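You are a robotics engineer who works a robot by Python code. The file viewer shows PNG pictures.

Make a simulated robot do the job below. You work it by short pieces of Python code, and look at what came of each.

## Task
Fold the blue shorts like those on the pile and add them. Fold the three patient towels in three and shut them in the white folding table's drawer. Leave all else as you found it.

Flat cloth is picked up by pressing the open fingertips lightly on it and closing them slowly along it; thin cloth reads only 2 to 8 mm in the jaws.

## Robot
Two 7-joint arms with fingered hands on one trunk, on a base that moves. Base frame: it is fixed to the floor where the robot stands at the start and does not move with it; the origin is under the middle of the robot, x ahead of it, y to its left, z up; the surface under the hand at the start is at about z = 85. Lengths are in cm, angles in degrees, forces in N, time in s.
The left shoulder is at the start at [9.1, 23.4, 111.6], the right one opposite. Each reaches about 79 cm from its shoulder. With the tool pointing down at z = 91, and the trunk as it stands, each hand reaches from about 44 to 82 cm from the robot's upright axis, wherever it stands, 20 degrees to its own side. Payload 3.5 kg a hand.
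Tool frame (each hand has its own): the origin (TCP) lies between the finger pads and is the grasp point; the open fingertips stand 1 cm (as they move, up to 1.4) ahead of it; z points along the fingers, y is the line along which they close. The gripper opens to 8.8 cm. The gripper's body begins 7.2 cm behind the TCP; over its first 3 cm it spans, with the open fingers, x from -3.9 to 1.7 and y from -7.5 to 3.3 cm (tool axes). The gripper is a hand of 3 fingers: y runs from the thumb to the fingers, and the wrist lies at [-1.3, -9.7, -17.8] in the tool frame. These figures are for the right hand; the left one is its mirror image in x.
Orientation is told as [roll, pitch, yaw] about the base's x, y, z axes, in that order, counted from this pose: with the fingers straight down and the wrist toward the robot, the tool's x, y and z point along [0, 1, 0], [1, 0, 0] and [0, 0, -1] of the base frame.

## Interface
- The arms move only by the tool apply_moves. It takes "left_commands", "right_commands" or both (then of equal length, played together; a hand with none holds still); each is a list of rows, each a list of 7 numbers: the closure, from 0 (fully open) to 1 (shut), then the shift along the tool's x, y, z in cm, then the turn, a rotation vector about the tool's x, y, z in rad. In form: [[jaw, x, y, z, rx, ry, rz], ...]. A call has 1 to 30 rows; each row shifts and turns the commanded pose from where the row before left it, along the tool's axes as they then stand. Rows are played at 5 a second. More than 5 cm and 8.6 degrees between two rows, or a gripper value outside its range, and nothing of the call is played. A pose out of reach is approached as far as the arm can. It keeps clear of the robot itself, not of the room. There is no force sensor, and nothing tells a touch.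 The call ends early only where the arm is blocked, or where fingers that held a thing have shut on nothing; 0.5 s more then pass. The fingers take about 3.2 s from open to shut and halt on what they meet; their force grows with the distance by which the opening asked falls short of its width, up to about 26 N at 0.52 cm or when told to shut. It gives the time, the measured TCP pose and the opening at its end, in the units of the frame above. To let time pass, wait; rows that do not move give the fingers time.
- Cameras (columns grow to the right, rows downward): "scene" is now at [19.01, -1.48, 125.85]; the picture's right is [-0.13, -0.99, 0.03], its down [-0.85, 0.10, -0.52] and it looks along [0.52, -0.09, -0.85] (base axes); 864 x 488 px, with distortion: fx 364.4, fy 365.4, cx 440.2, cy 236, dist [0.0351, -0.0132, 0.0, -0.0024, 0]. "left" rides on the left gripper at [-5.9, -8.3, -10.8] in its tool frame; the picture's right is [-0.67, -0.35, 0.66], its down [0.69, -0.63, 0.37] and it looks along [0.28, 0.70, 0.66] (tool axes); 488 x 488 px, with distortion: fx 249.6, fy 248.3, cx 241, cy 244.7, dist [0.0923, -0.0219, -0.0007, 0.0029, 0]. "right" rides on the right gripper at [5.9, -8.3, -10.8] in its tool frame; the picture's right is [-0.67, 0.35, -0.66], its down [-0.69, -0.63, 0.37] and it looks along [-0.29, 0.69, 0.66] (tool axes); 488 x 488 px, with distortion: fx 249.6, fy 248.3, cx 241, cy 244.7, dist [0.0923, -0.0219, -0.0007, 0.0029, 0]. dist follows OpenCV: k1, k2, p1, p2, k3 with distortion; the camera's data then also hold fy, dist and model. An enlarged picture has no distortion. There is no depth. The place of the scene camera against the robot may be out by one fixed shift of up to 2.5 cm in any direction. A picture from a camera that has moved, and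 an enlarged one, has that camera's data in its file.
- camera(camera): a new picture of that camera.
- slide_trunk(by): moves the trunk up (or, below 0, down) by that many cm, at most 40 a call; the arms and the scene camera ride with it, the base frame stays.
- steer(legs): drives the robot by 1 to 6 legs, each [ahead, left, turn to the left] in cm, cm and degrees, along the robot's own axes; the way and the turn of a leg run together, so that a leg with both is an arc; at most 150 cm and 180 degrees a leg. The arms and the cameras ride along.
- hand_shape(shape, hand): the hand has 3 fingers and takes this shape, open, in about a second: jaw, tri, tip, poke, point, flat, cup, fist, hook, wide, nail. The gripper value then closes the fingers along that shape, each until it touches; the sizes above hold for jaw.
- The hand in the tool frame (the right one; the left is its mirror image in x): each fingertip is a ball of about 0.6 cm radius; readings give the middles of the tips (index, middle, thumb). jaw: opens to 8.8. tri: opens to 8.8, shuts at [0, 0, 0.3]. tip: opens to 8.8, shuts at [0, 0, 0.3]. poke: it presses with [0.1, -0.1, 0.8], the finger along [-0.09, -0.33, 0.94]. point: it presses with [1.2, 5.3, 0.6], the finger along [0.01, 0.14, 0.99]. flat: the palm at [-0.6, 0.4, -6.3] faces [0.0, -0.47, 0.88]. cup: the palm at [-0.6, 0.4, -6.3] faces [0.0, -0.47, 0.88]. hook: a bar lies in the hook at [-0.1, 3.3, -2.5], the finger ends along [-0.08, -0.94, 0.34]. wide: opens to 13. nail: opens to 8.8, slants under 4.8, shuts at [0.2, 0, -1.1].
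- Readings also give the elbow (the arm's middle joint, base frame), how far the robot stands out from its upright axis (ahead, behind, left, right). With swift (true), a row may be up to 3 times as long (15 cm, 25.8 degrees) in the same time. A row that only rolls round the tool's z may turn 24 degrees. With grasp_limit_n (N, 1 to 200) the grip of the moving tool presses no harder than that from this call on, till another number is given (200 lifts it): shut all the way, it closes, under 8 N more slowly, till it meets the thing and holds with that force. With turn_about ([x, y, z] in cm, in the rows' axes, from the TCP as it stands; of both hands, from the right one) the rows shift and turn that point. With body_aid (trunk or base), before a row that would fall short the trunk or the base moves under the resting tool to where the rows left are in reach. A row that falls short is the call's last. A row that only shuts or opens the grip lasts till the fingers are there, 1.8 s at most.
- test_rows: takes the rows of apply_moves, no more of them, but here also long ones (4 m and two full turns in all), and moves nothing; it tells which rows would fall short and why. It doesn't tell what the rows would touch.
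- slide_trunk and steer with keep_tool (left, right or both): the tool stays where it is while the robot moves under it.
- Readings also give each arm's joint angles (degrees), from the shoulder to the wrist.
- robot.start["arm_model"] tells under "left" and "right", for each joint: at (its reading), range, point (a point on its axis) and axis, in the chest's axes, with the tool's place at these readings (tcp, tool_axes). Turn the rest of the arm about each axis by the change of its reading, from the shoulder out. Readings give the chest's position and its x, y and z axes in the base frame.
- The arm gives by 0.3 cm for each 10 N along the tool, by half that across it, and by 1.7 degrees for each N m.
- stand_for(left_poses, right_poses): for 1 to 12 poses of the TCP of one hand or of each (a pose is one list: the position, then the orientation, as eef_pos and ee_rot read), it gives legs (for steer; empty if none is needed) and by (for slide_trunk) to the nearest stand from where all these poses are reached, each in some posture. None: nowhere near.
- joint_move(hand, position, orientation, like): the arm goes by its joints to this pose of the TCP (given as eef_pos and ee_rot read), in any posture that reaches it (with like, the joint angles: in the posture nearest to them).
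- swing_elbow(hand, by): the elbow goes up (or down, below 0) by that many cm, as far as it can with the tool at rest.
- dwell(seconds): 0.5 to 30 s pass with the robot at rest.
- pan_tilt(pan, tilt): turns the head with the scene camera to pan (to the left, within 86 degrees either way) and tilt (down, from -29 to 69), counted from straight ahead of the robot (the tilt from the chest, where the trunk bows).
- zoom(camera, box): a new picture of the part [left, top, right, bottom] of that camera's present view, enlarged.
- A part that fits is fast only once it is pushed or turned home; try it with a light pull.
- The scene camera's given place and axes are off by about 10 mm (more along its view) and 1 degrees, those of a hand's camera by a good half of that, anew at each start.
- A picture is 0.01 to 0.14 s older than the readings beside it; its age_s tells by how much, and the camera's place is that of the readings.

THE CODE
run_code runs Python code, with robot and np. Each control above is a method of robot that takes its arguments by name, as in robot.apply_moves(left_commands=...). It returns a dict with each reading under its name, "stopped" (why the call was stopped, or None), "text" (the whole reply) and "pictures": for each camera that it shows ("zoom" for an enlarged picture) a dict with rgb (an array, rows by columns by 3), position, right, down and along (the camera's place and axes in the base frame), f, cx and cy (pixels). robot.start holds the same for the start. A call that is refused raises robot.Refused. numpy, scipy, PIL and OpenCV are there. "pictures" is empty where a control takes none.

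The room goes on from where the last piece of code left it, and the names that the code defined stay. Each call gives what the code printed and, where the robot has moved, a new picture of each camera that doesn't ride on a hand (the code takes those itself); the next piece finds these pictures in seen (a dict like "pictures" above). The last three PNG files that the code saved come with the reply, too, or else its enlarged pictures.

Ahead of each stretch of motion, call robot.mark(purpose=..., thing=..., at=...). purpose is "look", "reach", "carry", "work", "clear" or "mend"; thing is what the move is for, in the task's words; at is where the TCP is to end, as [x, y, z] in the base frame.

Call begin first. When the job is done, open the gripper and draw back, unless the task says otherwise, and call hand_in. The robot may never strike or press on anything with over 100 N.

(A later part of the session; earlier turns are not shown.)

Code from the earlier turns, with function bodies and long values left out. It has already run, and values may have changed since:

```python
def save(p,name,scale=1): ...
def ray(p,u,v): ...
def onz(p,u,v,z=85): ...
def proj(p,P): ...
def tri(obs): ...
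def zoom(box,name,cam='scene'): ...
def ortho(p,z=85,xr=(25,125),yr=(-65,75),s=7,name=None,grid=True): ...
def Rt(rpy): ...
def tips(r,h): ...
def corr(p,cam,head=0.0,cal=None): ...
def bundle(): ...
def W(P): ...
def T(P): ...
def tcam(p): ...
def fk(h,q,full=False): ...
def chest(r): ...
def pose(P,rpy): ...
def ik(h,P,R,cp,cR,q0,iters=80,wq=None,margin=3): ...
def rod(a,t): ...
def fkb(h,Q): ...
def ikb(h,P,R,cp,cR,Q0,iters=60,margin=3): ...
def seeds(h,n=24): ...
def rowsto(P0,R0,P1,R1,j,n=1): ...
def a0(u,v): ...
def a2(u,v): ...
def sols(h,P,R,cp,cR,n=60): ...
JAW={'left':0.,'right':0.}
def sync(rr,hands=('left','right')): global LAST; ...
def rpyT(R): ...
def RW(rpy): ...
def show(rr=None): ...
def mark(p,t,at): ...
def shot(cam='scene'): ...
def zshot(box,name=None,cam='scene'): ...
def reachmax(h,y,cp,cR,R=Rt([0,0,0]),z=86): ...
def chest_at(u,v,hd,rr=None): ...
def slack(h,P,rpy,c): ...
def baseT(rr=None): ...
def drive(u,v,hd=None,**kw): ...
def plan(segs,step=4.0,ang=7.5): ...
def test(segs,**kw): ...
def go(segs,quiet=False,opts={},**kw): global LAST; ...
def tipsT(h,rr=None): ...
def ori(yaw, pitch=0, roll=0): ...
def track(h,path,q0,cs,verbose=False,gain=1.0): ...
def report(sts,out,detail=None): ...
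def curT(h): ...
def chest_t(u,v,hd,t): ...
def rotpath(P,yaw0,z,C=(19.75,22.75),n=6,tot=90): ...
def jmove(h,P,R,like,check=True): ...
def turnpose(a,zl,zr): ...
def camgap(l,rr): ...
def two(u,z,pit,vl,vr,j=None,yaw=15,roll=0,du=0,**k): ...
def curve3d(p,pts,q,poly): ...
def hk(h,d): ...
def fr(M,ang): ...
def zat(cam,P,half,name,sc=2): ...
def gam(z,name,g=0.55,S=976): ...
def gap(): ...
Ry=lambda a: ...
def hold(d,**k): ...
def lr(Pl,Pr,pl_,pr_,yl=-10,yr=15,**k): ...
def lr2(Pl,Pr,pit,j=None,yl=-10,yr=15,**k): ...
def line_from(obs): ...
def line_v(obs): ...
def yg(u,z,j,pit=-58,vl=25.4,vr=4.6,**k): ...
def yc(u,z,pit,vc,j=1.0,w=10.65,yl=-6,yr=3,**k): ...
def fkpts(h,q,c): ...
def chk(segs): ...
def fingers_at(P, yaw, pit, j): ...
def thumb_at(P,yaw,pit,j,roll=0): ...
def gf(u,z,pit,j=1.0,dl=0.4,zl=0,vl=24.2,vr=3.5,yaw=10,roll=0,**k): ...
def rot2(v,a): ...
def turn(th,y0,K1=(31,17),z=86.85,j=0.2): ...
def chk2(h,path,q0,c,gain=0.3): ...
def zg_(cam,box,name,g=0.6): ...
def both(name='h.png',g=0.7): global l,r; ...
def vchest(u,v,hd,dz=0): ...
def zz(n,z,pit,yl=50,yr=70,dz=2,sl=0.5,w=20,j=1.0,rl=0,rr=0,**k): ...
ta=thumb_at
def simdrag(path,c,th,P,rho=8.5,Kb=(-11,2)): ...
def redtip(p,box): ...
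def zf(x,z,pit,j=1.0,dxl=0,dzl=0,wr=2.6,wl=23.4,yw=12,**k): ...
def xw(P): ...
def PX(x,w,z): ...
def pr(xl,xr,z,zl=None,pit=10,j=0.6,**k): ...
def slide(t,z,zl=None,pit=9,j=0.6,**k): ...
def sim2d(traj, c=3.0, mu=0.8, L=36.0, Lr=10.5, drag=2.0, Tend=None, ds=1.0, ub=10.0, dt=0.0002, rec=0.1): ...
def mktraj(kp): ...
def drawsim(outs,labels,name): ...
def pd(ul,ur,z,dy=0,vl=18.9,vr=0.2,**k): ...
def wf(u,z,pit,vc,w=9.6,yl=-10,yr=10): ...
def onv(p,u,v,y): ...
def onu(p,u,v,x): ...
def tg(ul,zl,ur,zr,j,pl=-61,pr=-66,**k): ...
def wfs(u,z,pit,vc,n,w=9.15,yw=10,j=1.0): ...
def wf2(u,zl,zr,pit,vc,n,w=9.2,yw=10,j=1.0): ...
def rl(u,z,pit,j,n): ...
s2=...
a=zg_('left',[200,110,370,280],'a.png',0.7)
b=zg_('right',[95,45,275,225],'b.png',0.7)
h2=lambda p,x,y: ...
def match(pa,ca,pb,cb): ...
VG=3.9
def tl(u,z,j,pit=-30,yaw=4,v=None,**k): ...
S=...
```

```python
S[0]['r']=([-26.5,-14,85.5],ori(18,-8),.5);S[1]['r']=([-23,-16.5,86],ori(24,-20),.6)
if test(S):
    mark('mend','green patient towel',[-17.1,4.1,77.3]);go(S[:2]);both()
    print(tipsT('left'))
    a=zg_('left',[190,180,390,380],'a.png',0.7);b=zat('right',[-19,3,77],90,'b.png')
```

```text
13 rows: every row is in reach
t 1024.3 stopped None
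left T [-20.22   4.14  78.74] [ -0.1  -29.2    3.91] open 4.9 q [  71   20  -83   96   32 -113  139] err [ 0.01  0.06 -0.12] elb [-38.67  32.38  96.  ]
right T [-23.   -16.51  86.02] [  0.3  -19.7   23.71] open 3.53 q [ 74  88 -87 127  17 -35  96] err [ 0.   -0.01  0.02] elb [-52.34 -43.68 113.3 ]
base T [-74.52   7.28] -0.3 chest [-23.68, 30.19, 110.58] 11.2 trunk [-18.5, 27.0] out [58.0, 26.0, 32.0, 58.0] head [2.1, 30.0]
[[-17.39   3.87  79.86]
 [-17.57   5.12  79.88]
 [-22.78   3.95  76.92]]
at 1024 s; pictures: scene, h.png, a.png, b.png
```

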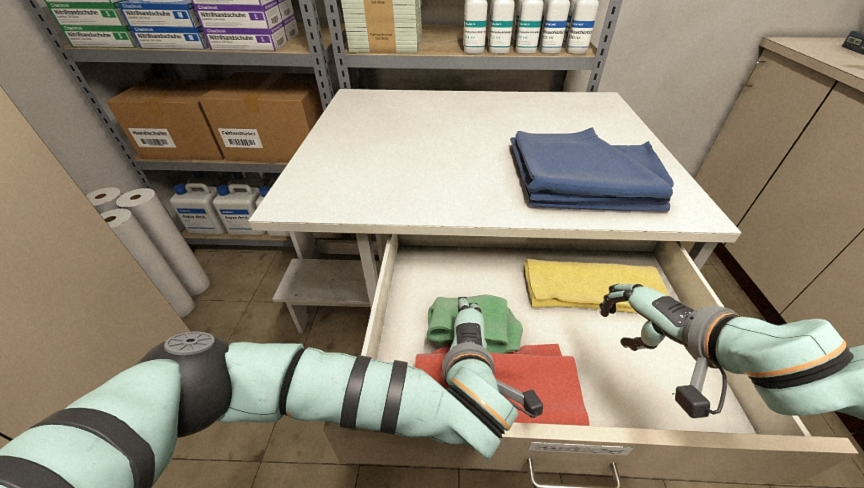

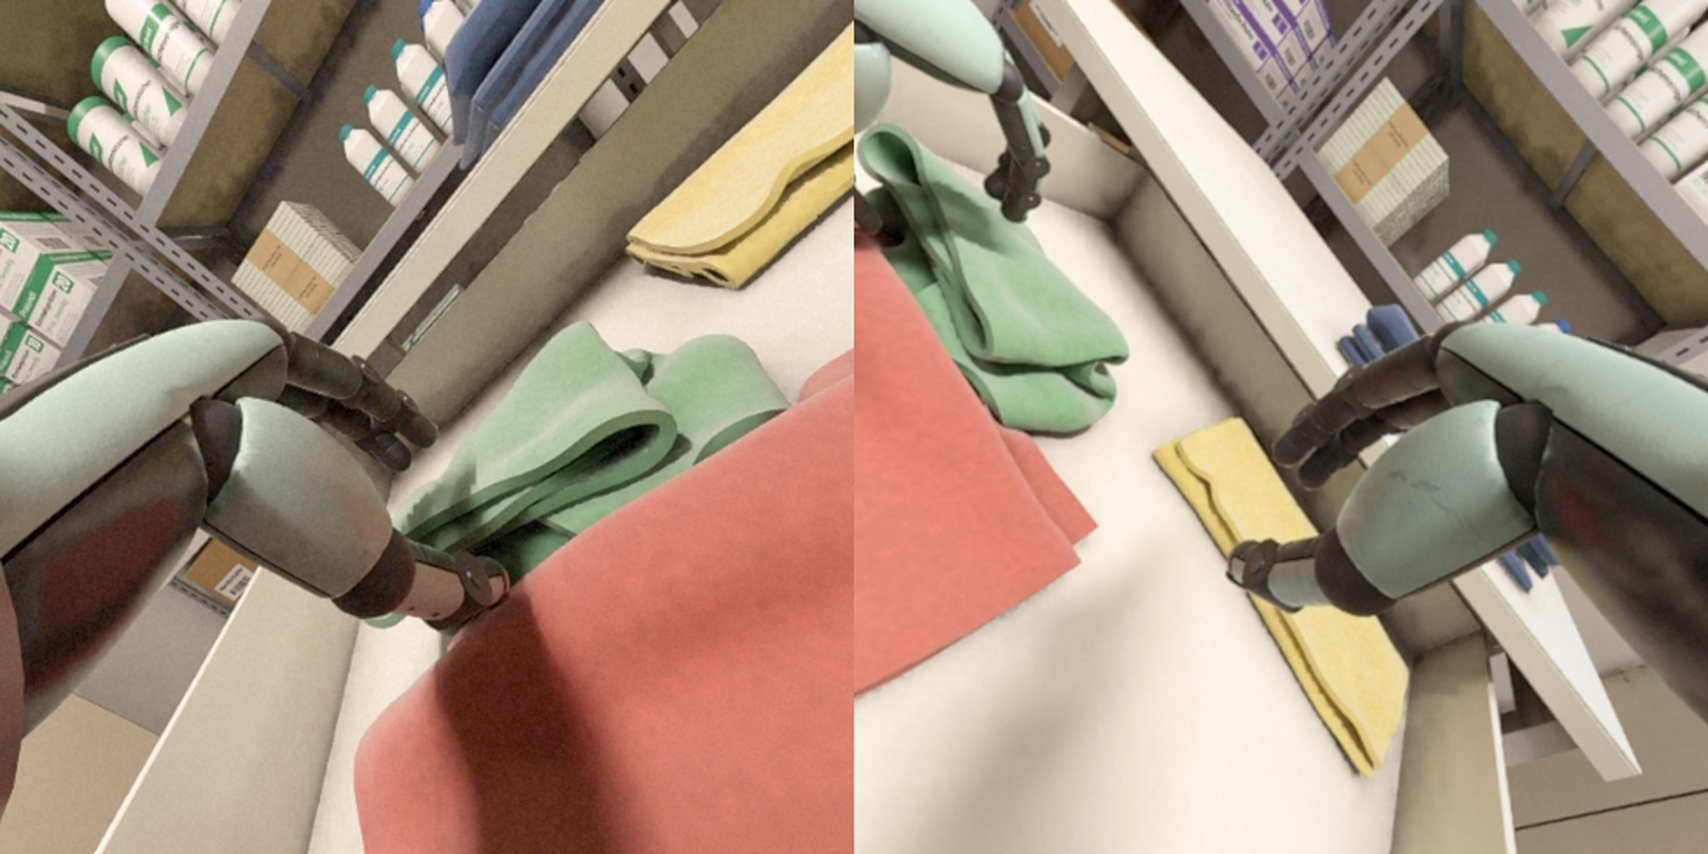

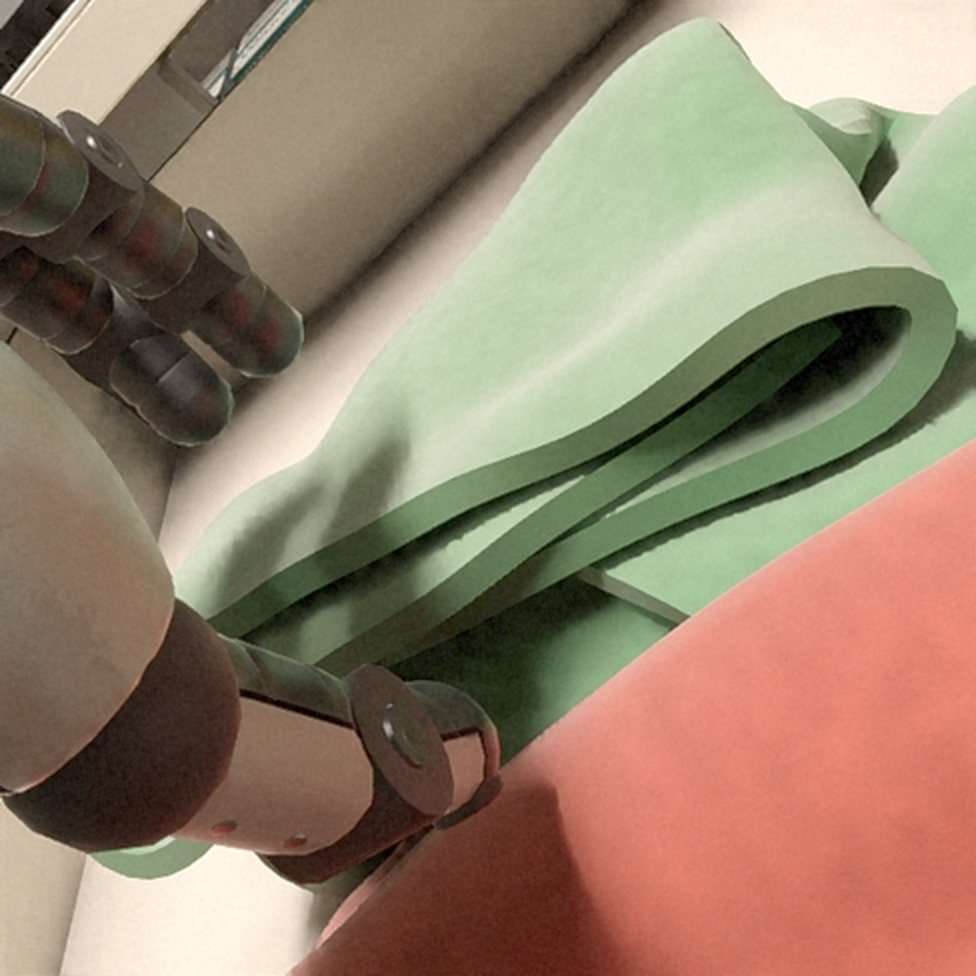

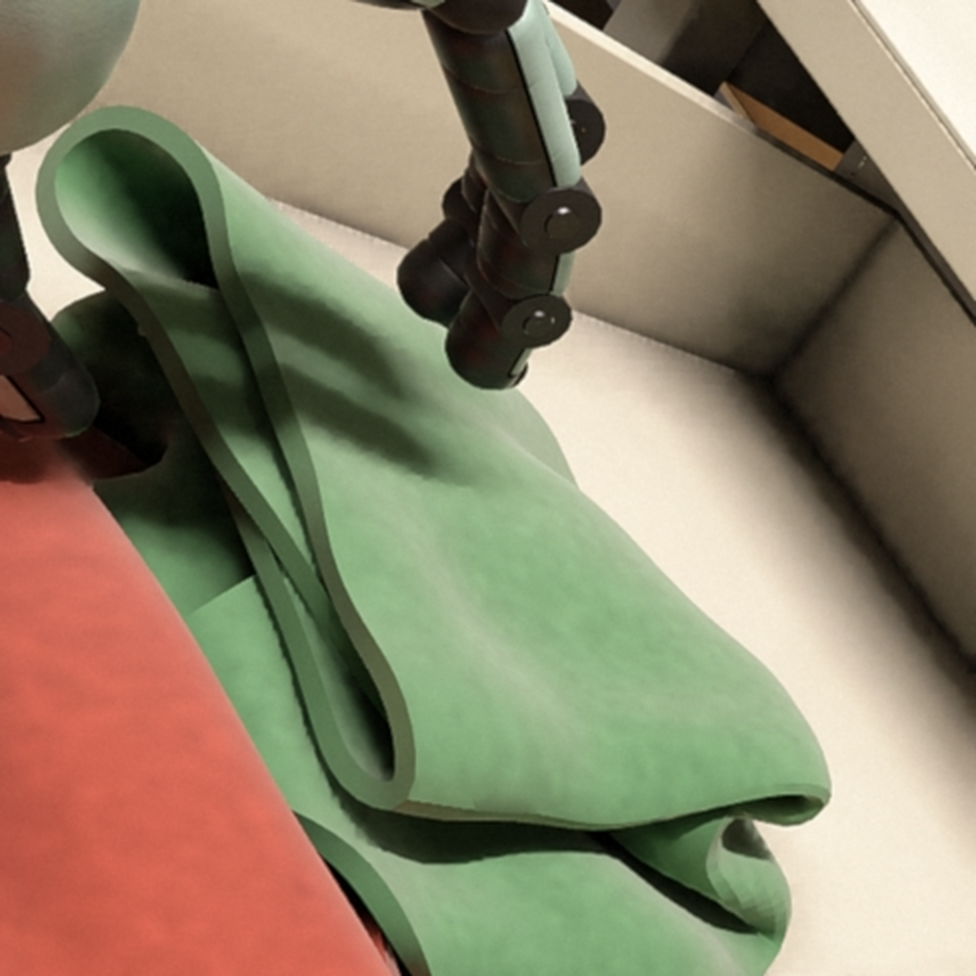

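```python
go([tl(-21.4,75.7,.45,v=3.7,n=2),tl(-19.2,75.5,.48,-32,v=3.6,n=4)])
print(tipsT('left'))
a=zg_('left',[190,180,390,380],'a.png',0.7);b=zat('right',[-19,3,77],90,'b.png')
```

```text
t 1025.8 stopped None
left T [-16.84   3.85  77.16] [  0.4  -31.9    3.81] open 4.62 q [  73   18  -86   86   26 -104  138] err [-0.01  0.08 -0.07] elb [-38.45  30.98  96.4 ]
right T [-23.01 -16.52  86.01] [  0.4  -19.6   23.71] open 3.56 q [ 74  88 -87 127  17 -35  96] err [-0.01 -0.02  0.01] elb [-52.34 -43.68 113.3 ]
base T [-74.52   7.28] -0.3 chest [-23.68, 30.16, 110.57] 11.2 trunk [-18.5, 27.0] out [61.0, 26.0, 31.0, 58.0] head [2.1, 30.0]
[[-14.1    3.49  78.32]
 [-14.34   4.91  78.49]
 [-19.13   3.69  75.37]]
at 1026 s; pictures: scene, a.png, b.png
```

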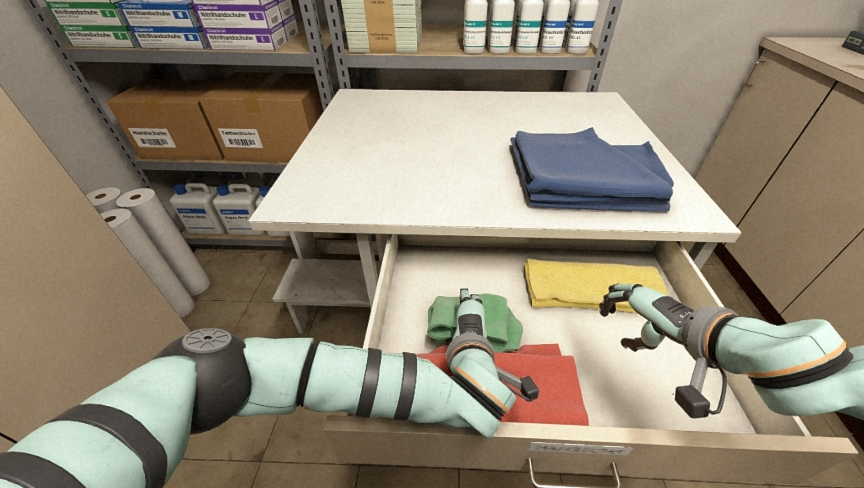

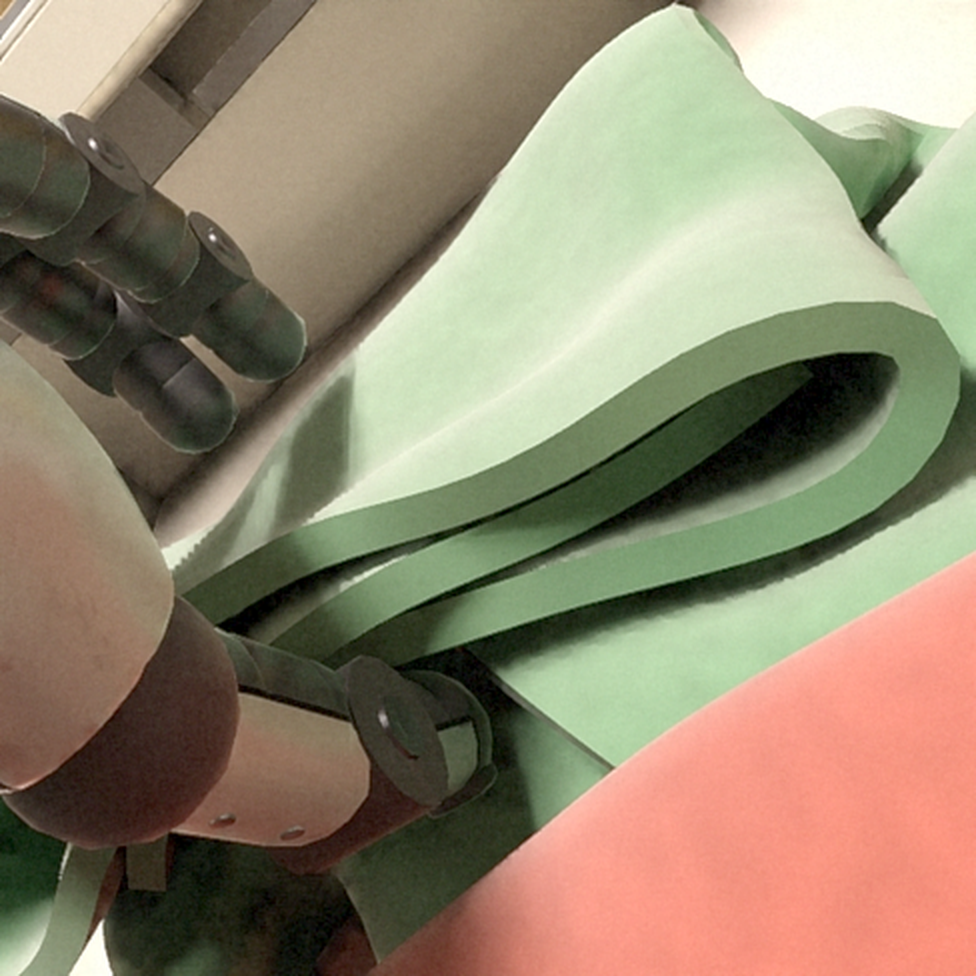

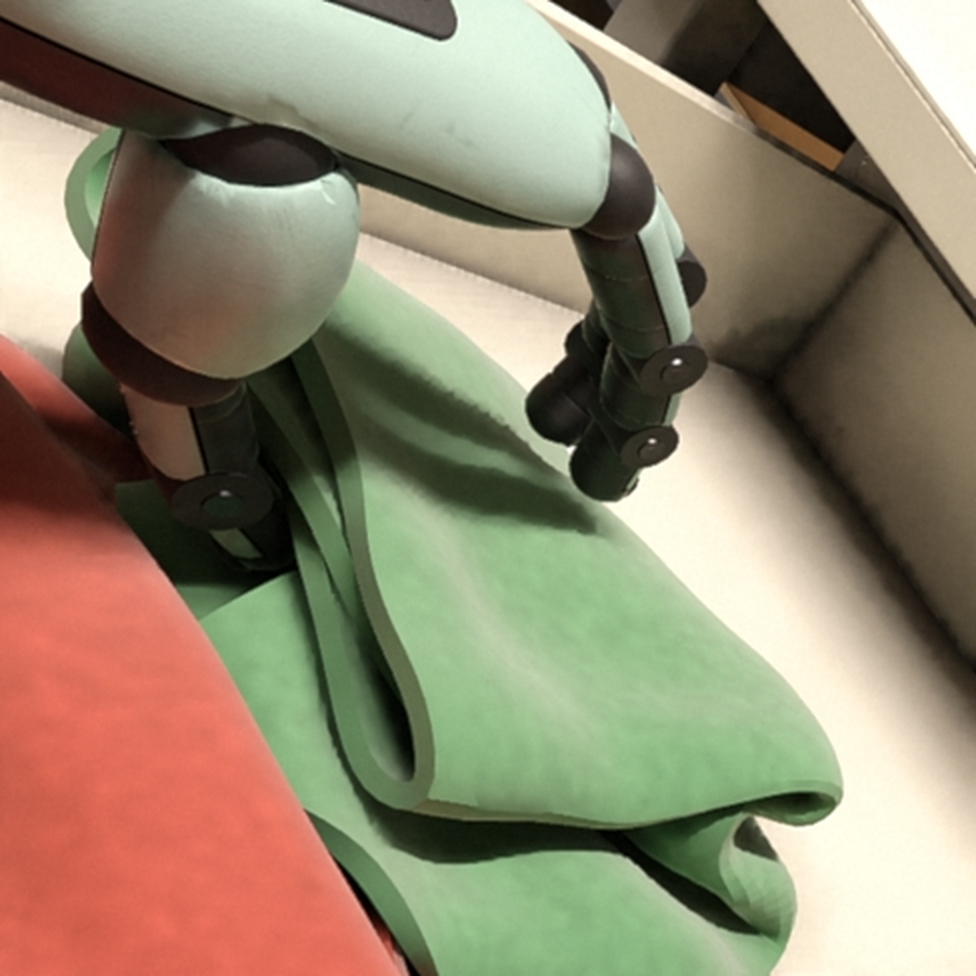

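```python
go([tl(-18.5,76.2,.66,-35,v=3.6,n=3),tl(-17.8,77.3,.85,-37,v=3.6,n=3)],quiet=True,opts=dict(grasp_limit_n=9))
go([dict(l=(None,None,1.0),n=1)],opts=dict(grasp_limit_n=9))
a=zg_('left',[190,180,390,380],'a.png',0.7);b=zat('right',[-18,3,77],90,'b.png')
```

```text
t 1028.3 stopped None
left T [-16.72   3.8   78.35] [ -0.1  -36.9    4.41] open 1.08 q [  73   18  -88   87   23 -108  141] err [0.13 0.13 0.08] elb [-38.46  30.67  96.3 ]
right T [-23.03 -16.44  86.  ] [  0.3  -19.6   23.71] open 3.56 q [ 74  88 -87 127  17 -35  96] err [-0.03  0.06  0.  ] elb [-52.34 -43.68 113.2 ]
base T [-74.52   7.28] -0.3 chest [-23.62, 30.31, 110.49] 11.2 trunk [-18.5, 27.0] out [60.0, 26.0, 31.0, 58.0] head [2.1, 30.0]
at 1028 s; pictures: scene, a.png, b.png
```

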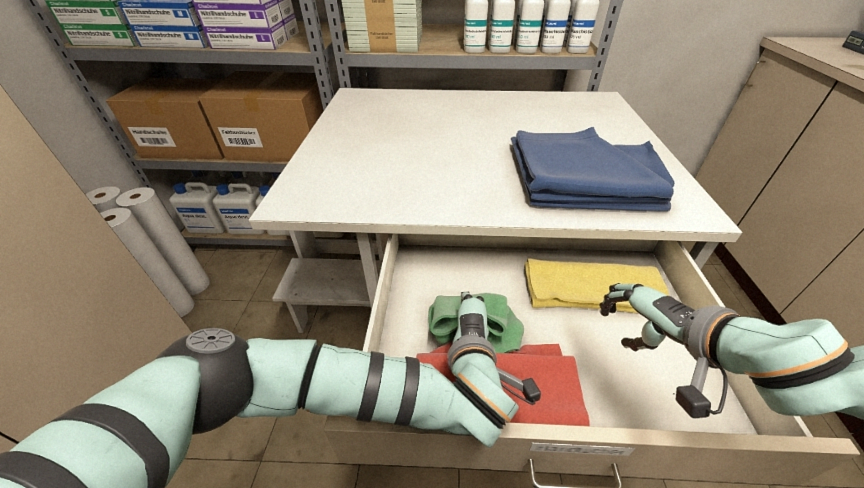

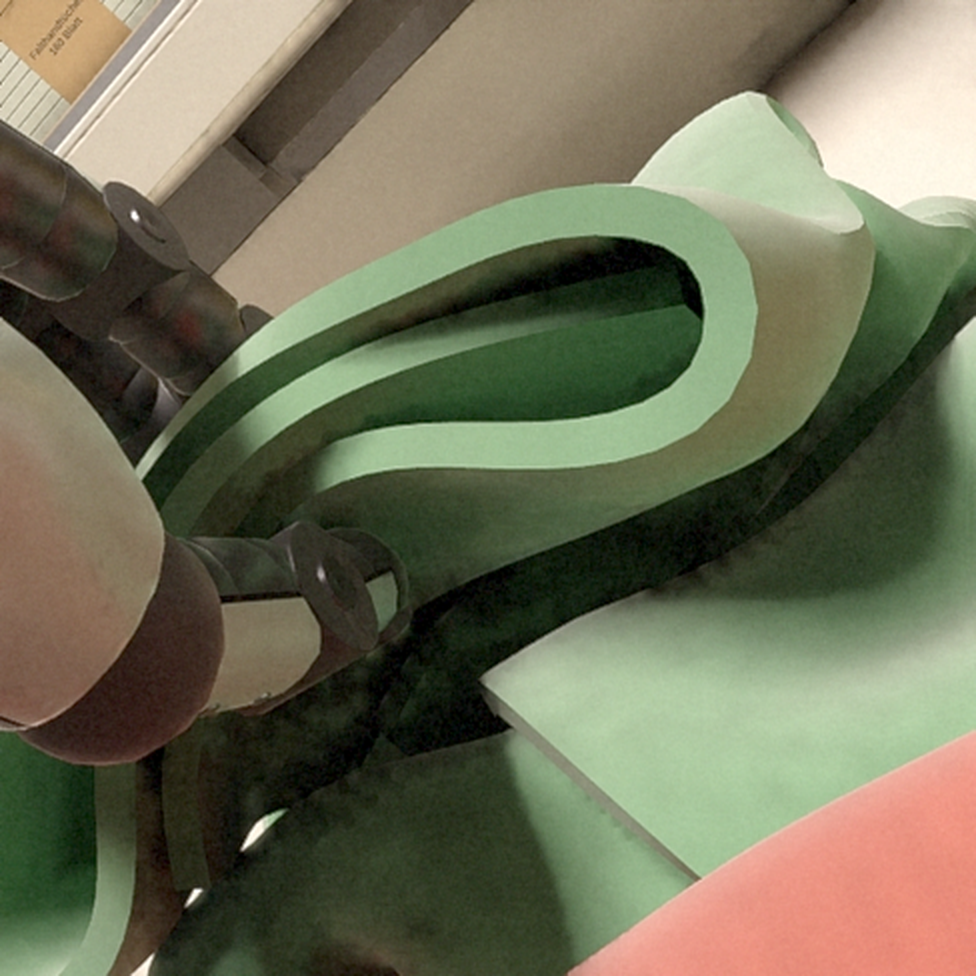

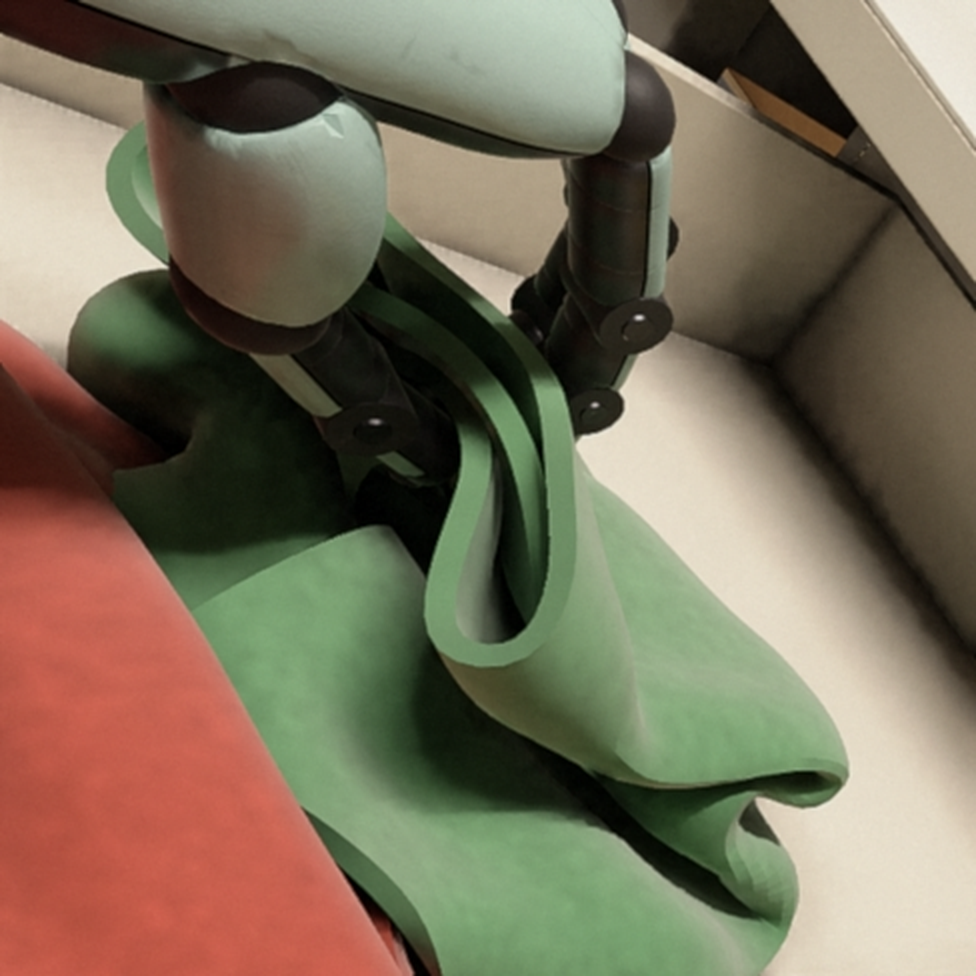

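```python
JAW['left']=1.0
S=[dict(l=([-14.3,3.7,81.6],ori(3,-34),1.0),n=3),dict(l=([-10.3,3.6,82.6],ori(2,-34),1.0),n=3),dict(l=([-6.8,3.5,80.6],ori(0,-42),1.0),n=4)]
if test(S):
    mark('mend','green patient towel',[-6.8,3.5,80.6]);go(S,opts=dict(grasp_limit_n=9));both()
    b=zat('right',[-10,3,77],110,'b.png')
```

```text
10 rows: every row is in reach
t 1030.9 stopped None
left T [-6.81  3.55 80.52] [  0.5  -41.8   -0.29] open 0.99 q [ 82  16 -92  67  15 -82 136] err [-0.01  0.05 -0.08] elb [-36.75  28.47 100.2 ]
right T [-23.02 -16.52  85.97] [  0.4  -19.6   23.71] open 3.56 q [ 74  88 -87 127  17 -35  97] err [-0.02 -0.02 -0.03] elb [-52.34 -43.68 113.3 ]
base T [-74.52   7.28] -0.3 chest [-23.65, 30.15, 110.59] 11.2 trunk [-18.5, 27.0] out [69.0, 26.0, 30.0, 58.0] head [2.1, 30.0]
at 1031 s; pictures: scene, h.png, b.png
```

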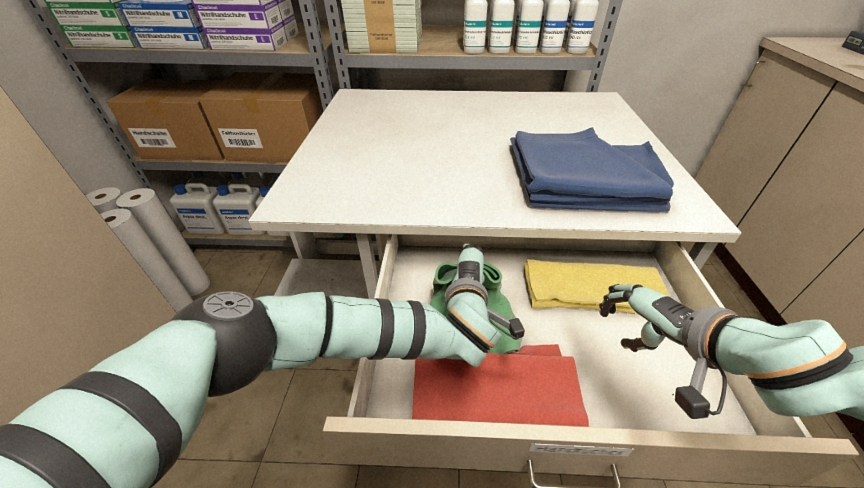

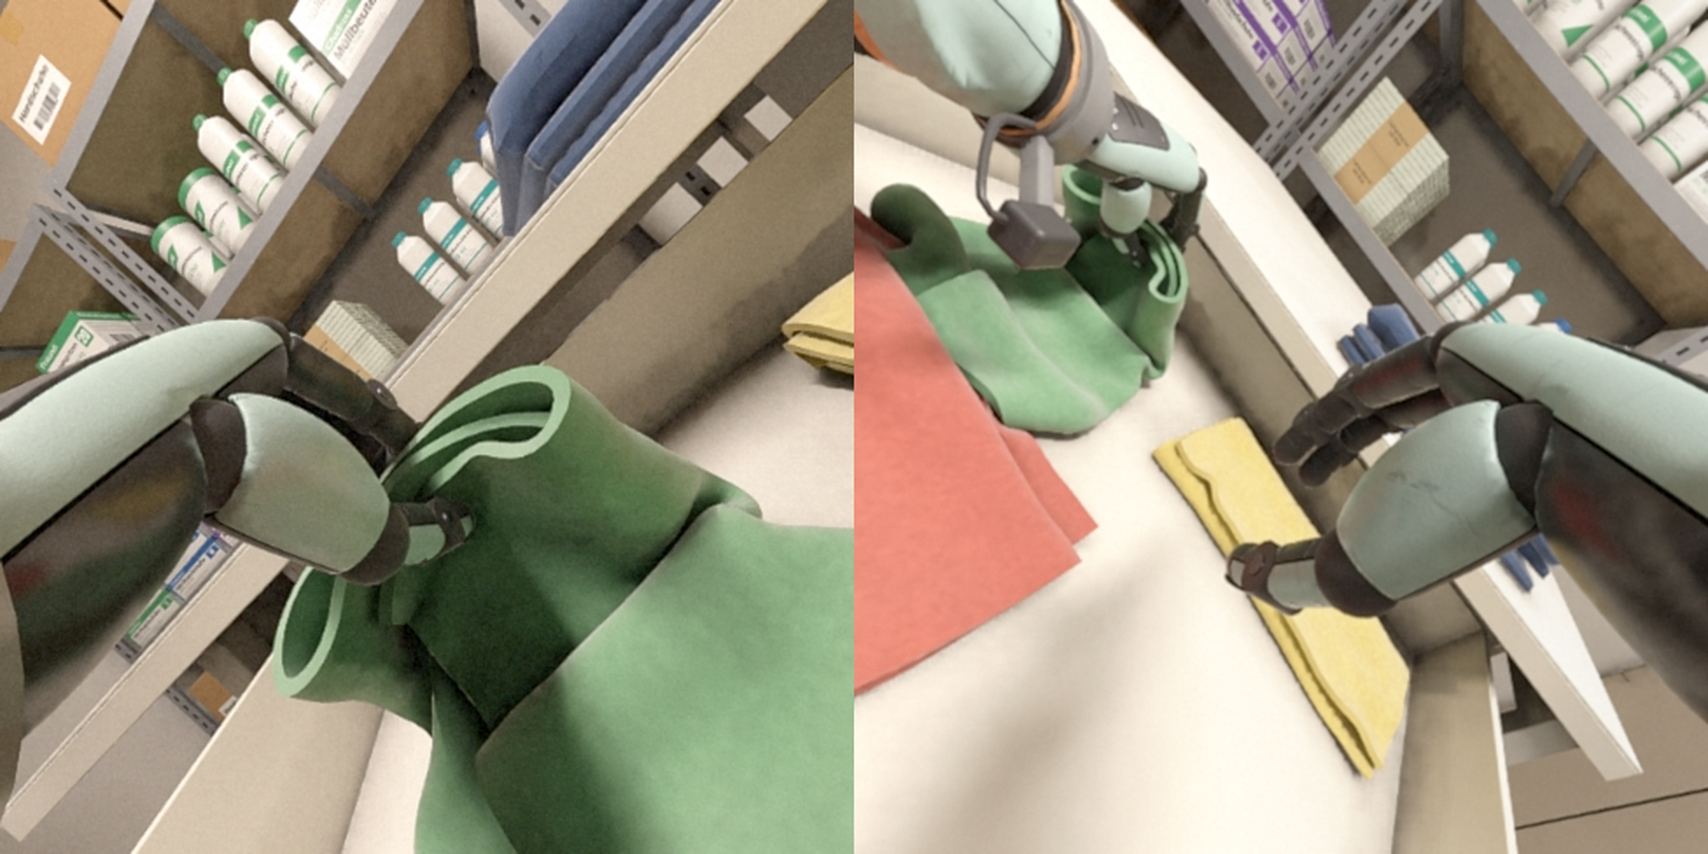

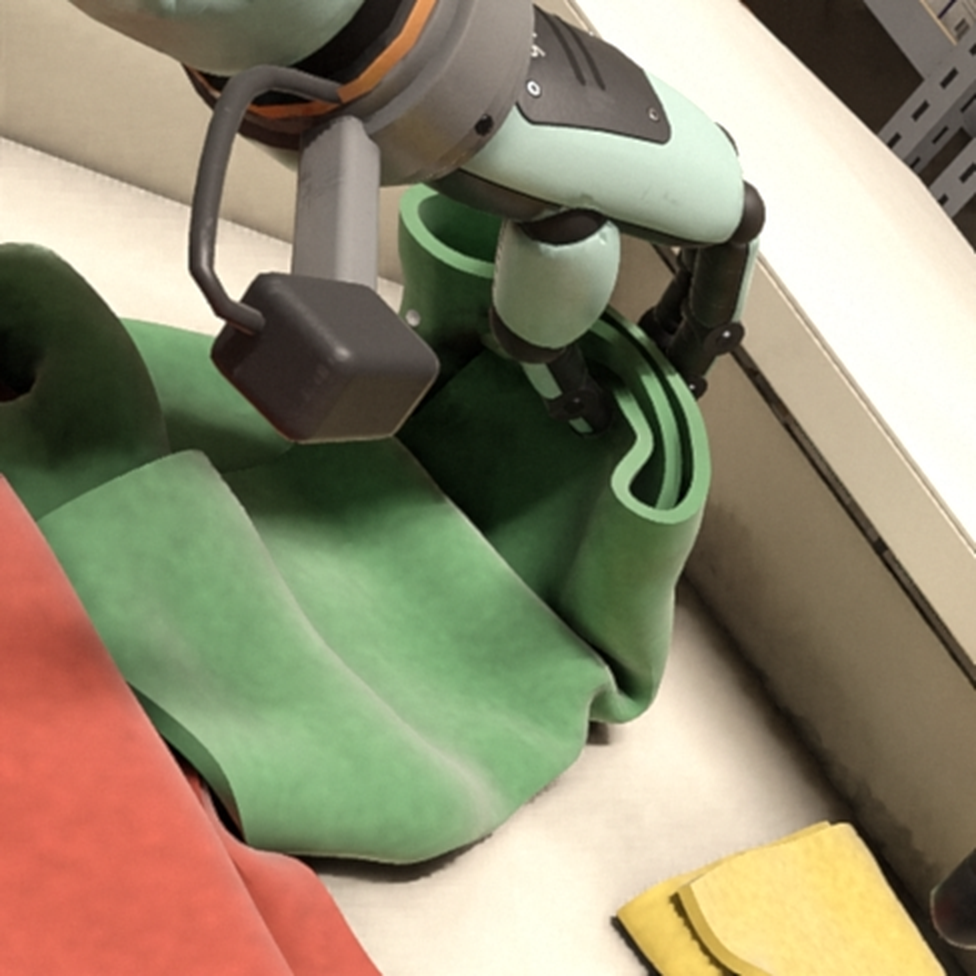

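```python
S=[dict(l=([-5.6,3.5,80.0],ori(0,-47),1.0),n=2),tl(-6.2,79.3,.8,-50,0,v=3.5,n=2),tl(-6.1,79.2,.4,-56,0,v=3.5,n=7),tl(-5.3,79.1,.1,-59,0,v=3.5,n=5)]
S2=[tl(-0.5,78.7,.03,-60,0,v=3.5,n=5)]
chk(S+S2)
if test(S+S2):
    go(S);both()
    b=zat('right',[-6,3,77],110,'b.png');print(tipsT('left'))
```

```text
l [-6.8  3.5 80.6] e0.0 m35 elb [-37.  28. 100.] wr [-26.   5.  87.]
l [-5.6  3.5 80. ] e0.0 m32 elb [-38.  27.  99.] wr [-25.   5.  85.]
l [-5.4  3.5 80.6] e0.0 m30 elb [-38.  27.  98.] wr [-25.   5.  85.]
l [-4.4  3.5 82. ] e0.0 m26 elb [-38.  26.  98.] wr [-25.   5.  84.]
l [-3.1  3.5 83.1] e0.0 m25 elb [-38.  25.  98.] wr [-23.   5.  84.]
l [ 1.8  3.5 83. ] e1.0 m15 elb [-40.  19.  98.] wr [-19.   5.  84.]
21 rows: left hand would fall short: row 21 (row 21: the arm is stretched; short by 0.9 cm and 0.0 degrees; the last pose is in reach with the trunk moved by -10.0 cm; with body_aid the robot looks for a place from which the rows are in reach)
at 1031 s; pictures: scene
```

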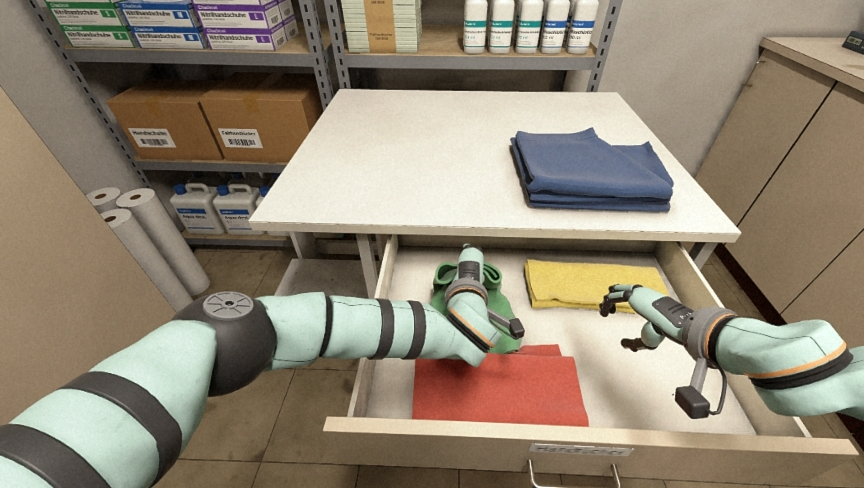

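```python
if test(S):
    go(S);both()
    b=zat('right',[-6,3,77],110,'b.png');print(tipsT('left'))
```

```text
16 rows: every row is in reach
t 1035.3 stopped None
left T [-3.11  3.56 83.03] [  0.1  -58.7   -0.09] open 8.06 q [ 80   9 -95  50  -3 -82 148] err [ 0.01  0.06 -0.09] elb [-37.91  25.41  98.6 ]
right T [-23.02 -16.53  85.97] [  0.4  -19.6   23.71] open 3.56 q [ 74  88 -87 127  17 -35  97] err [-0.02 -0.03 -0.03] elb [-52.34 -43.68 113.3 ]
base T [-74.52   7.28] -0.3 chest [-23.65, 30.15, 110.59] 11.2 trunk [-18.5, 27.0] out [74.0, 26.0, 30.0, 58.0] head [2.1, 30.0]
[[-0.55  3.05 86.73]
 [-0.39  4.57 86.64]
 [-5.3   3.49 79.05]]
at 1035 s; pictures: scene, h.png, b.png
```

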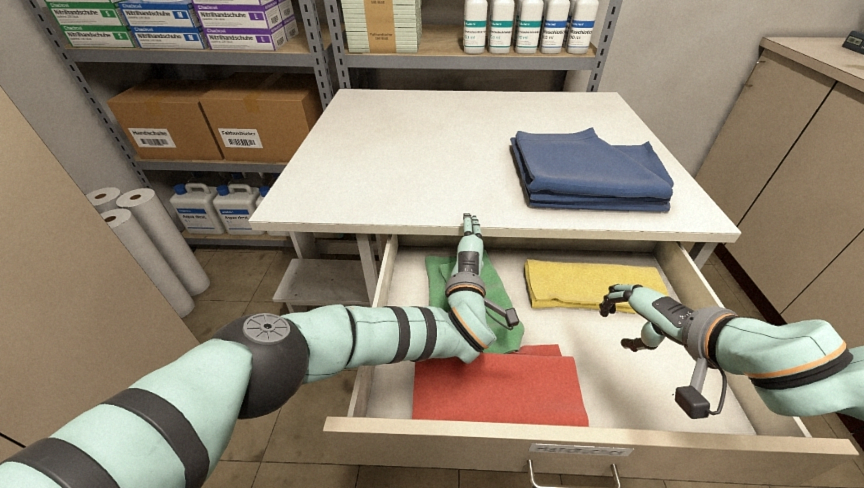

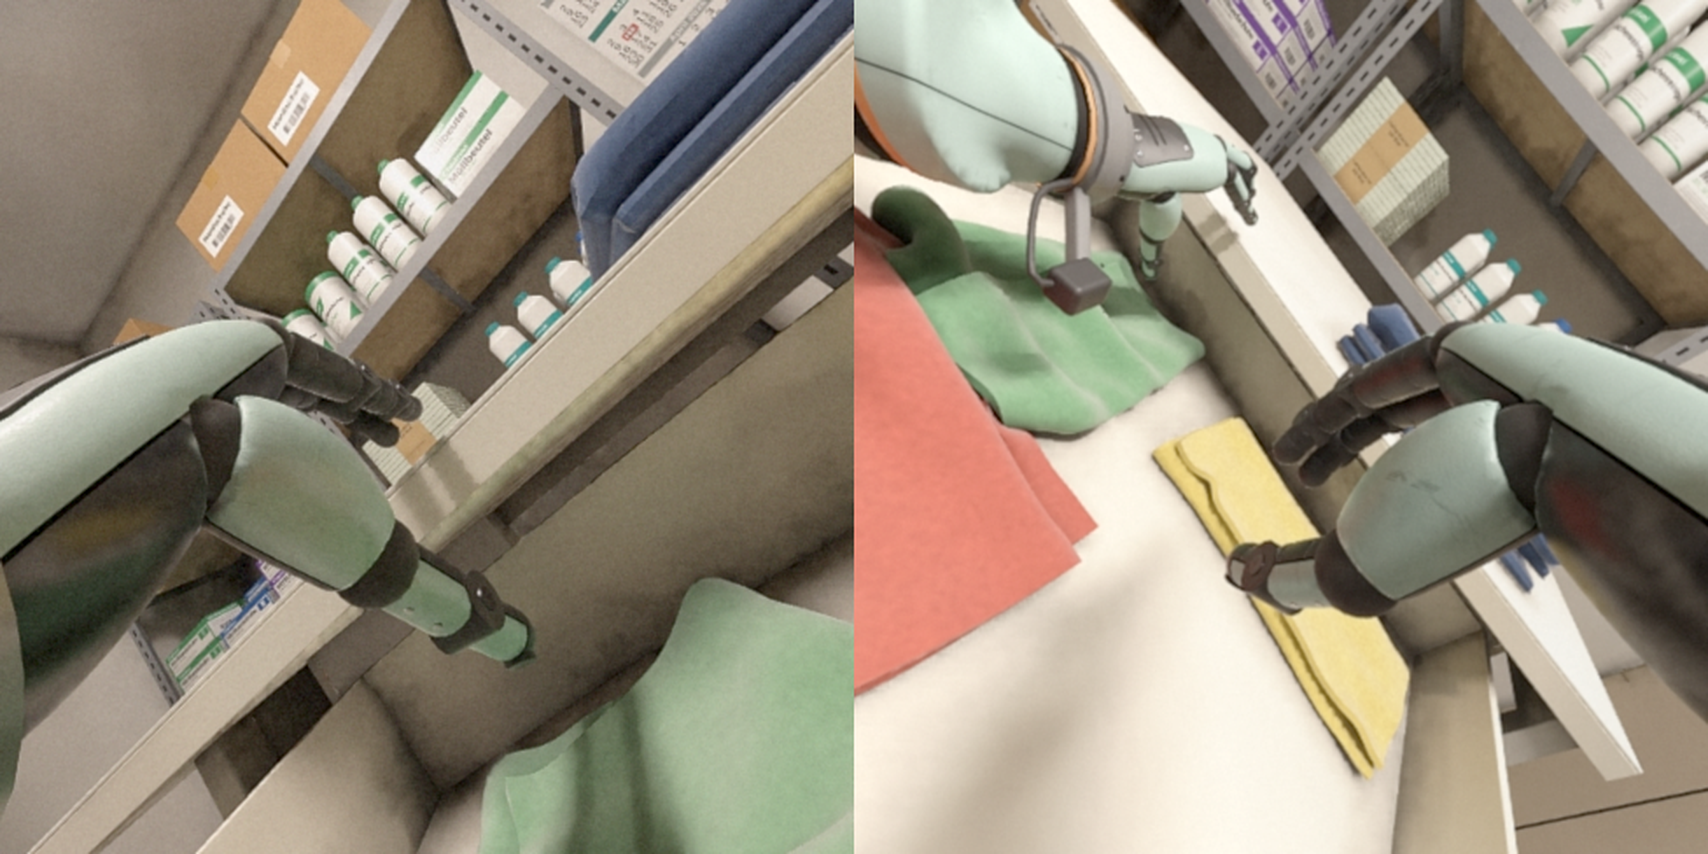

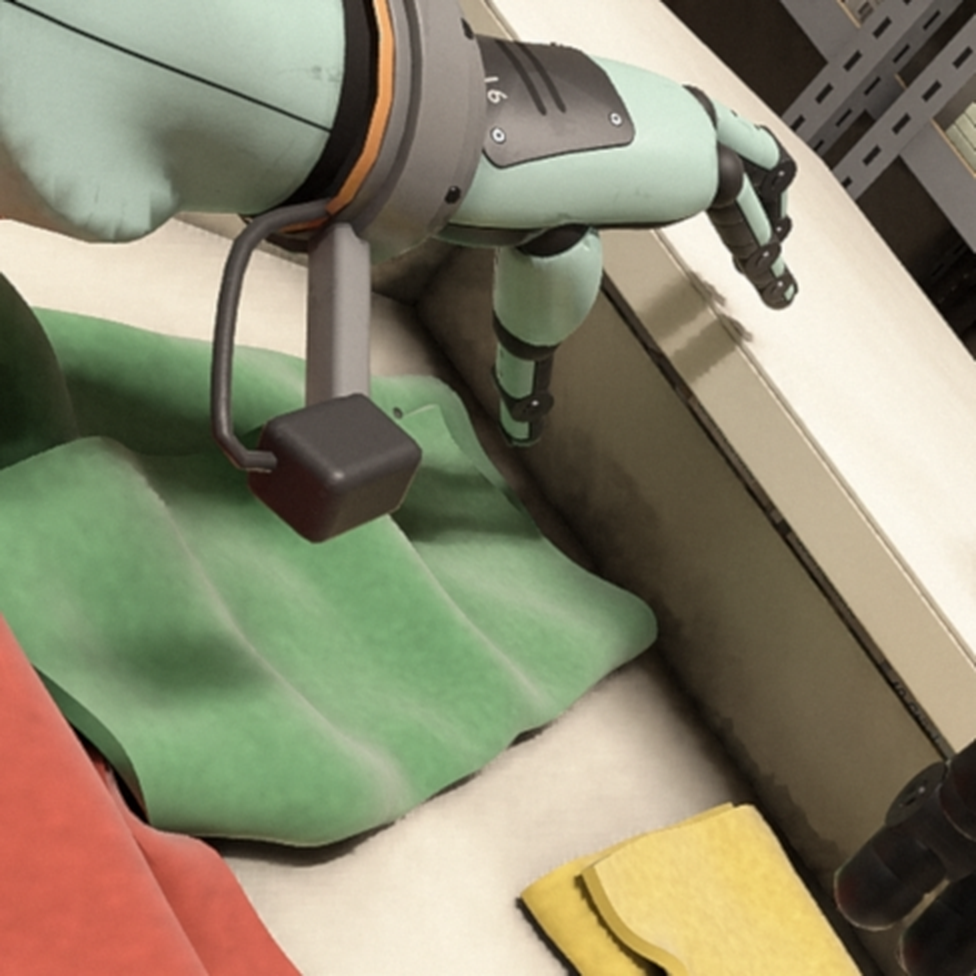

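```python
S=[dict(l=([-6.5,5,87],ori(-4,-52),.25),n=3),dict(l=([-15,19,92],ori(-22,-25),.55),n=6)]
if test(S):
    mark('clear','green patient towel',[-15,19,92]);go(S);both()
    s2=zg_('scene',[350,225,750,451],'c.png',0.8)
    p=shot('scene');ortho(p,73,(-38,12),(-42,24),15,'o.png')
```

```text
9 rows: every row is in reach
t 1037.7 stopped None
left T [-15.06  19.01  92.  ] [  0.   -24.9  -21.79] open 3.88 q [ 101   66 -102  117   27  -50  113] err [-0.06  0.01  0.  ] elb [-41.61  49.26 117.1 ]
right T [-22.98 -16.5   85.95] [  0.4  -19.6   23.71] open 3.56 q [ 74  88 -87 127  17 -35  96] err [ 0.02  0.   -0.05] elb [-52.34 -43.68 113.2 ]
base T [-74.52   7.28] -0.3 chest [-23.59, 30.21, 110.49] 11.3 trunk [-18.5, 27.0] out [63.0, 26.0, 50.0, 58.0] head [2.1, 30.0]
at 1038 s; pictures: scene, h.png, c.png, o.png
```

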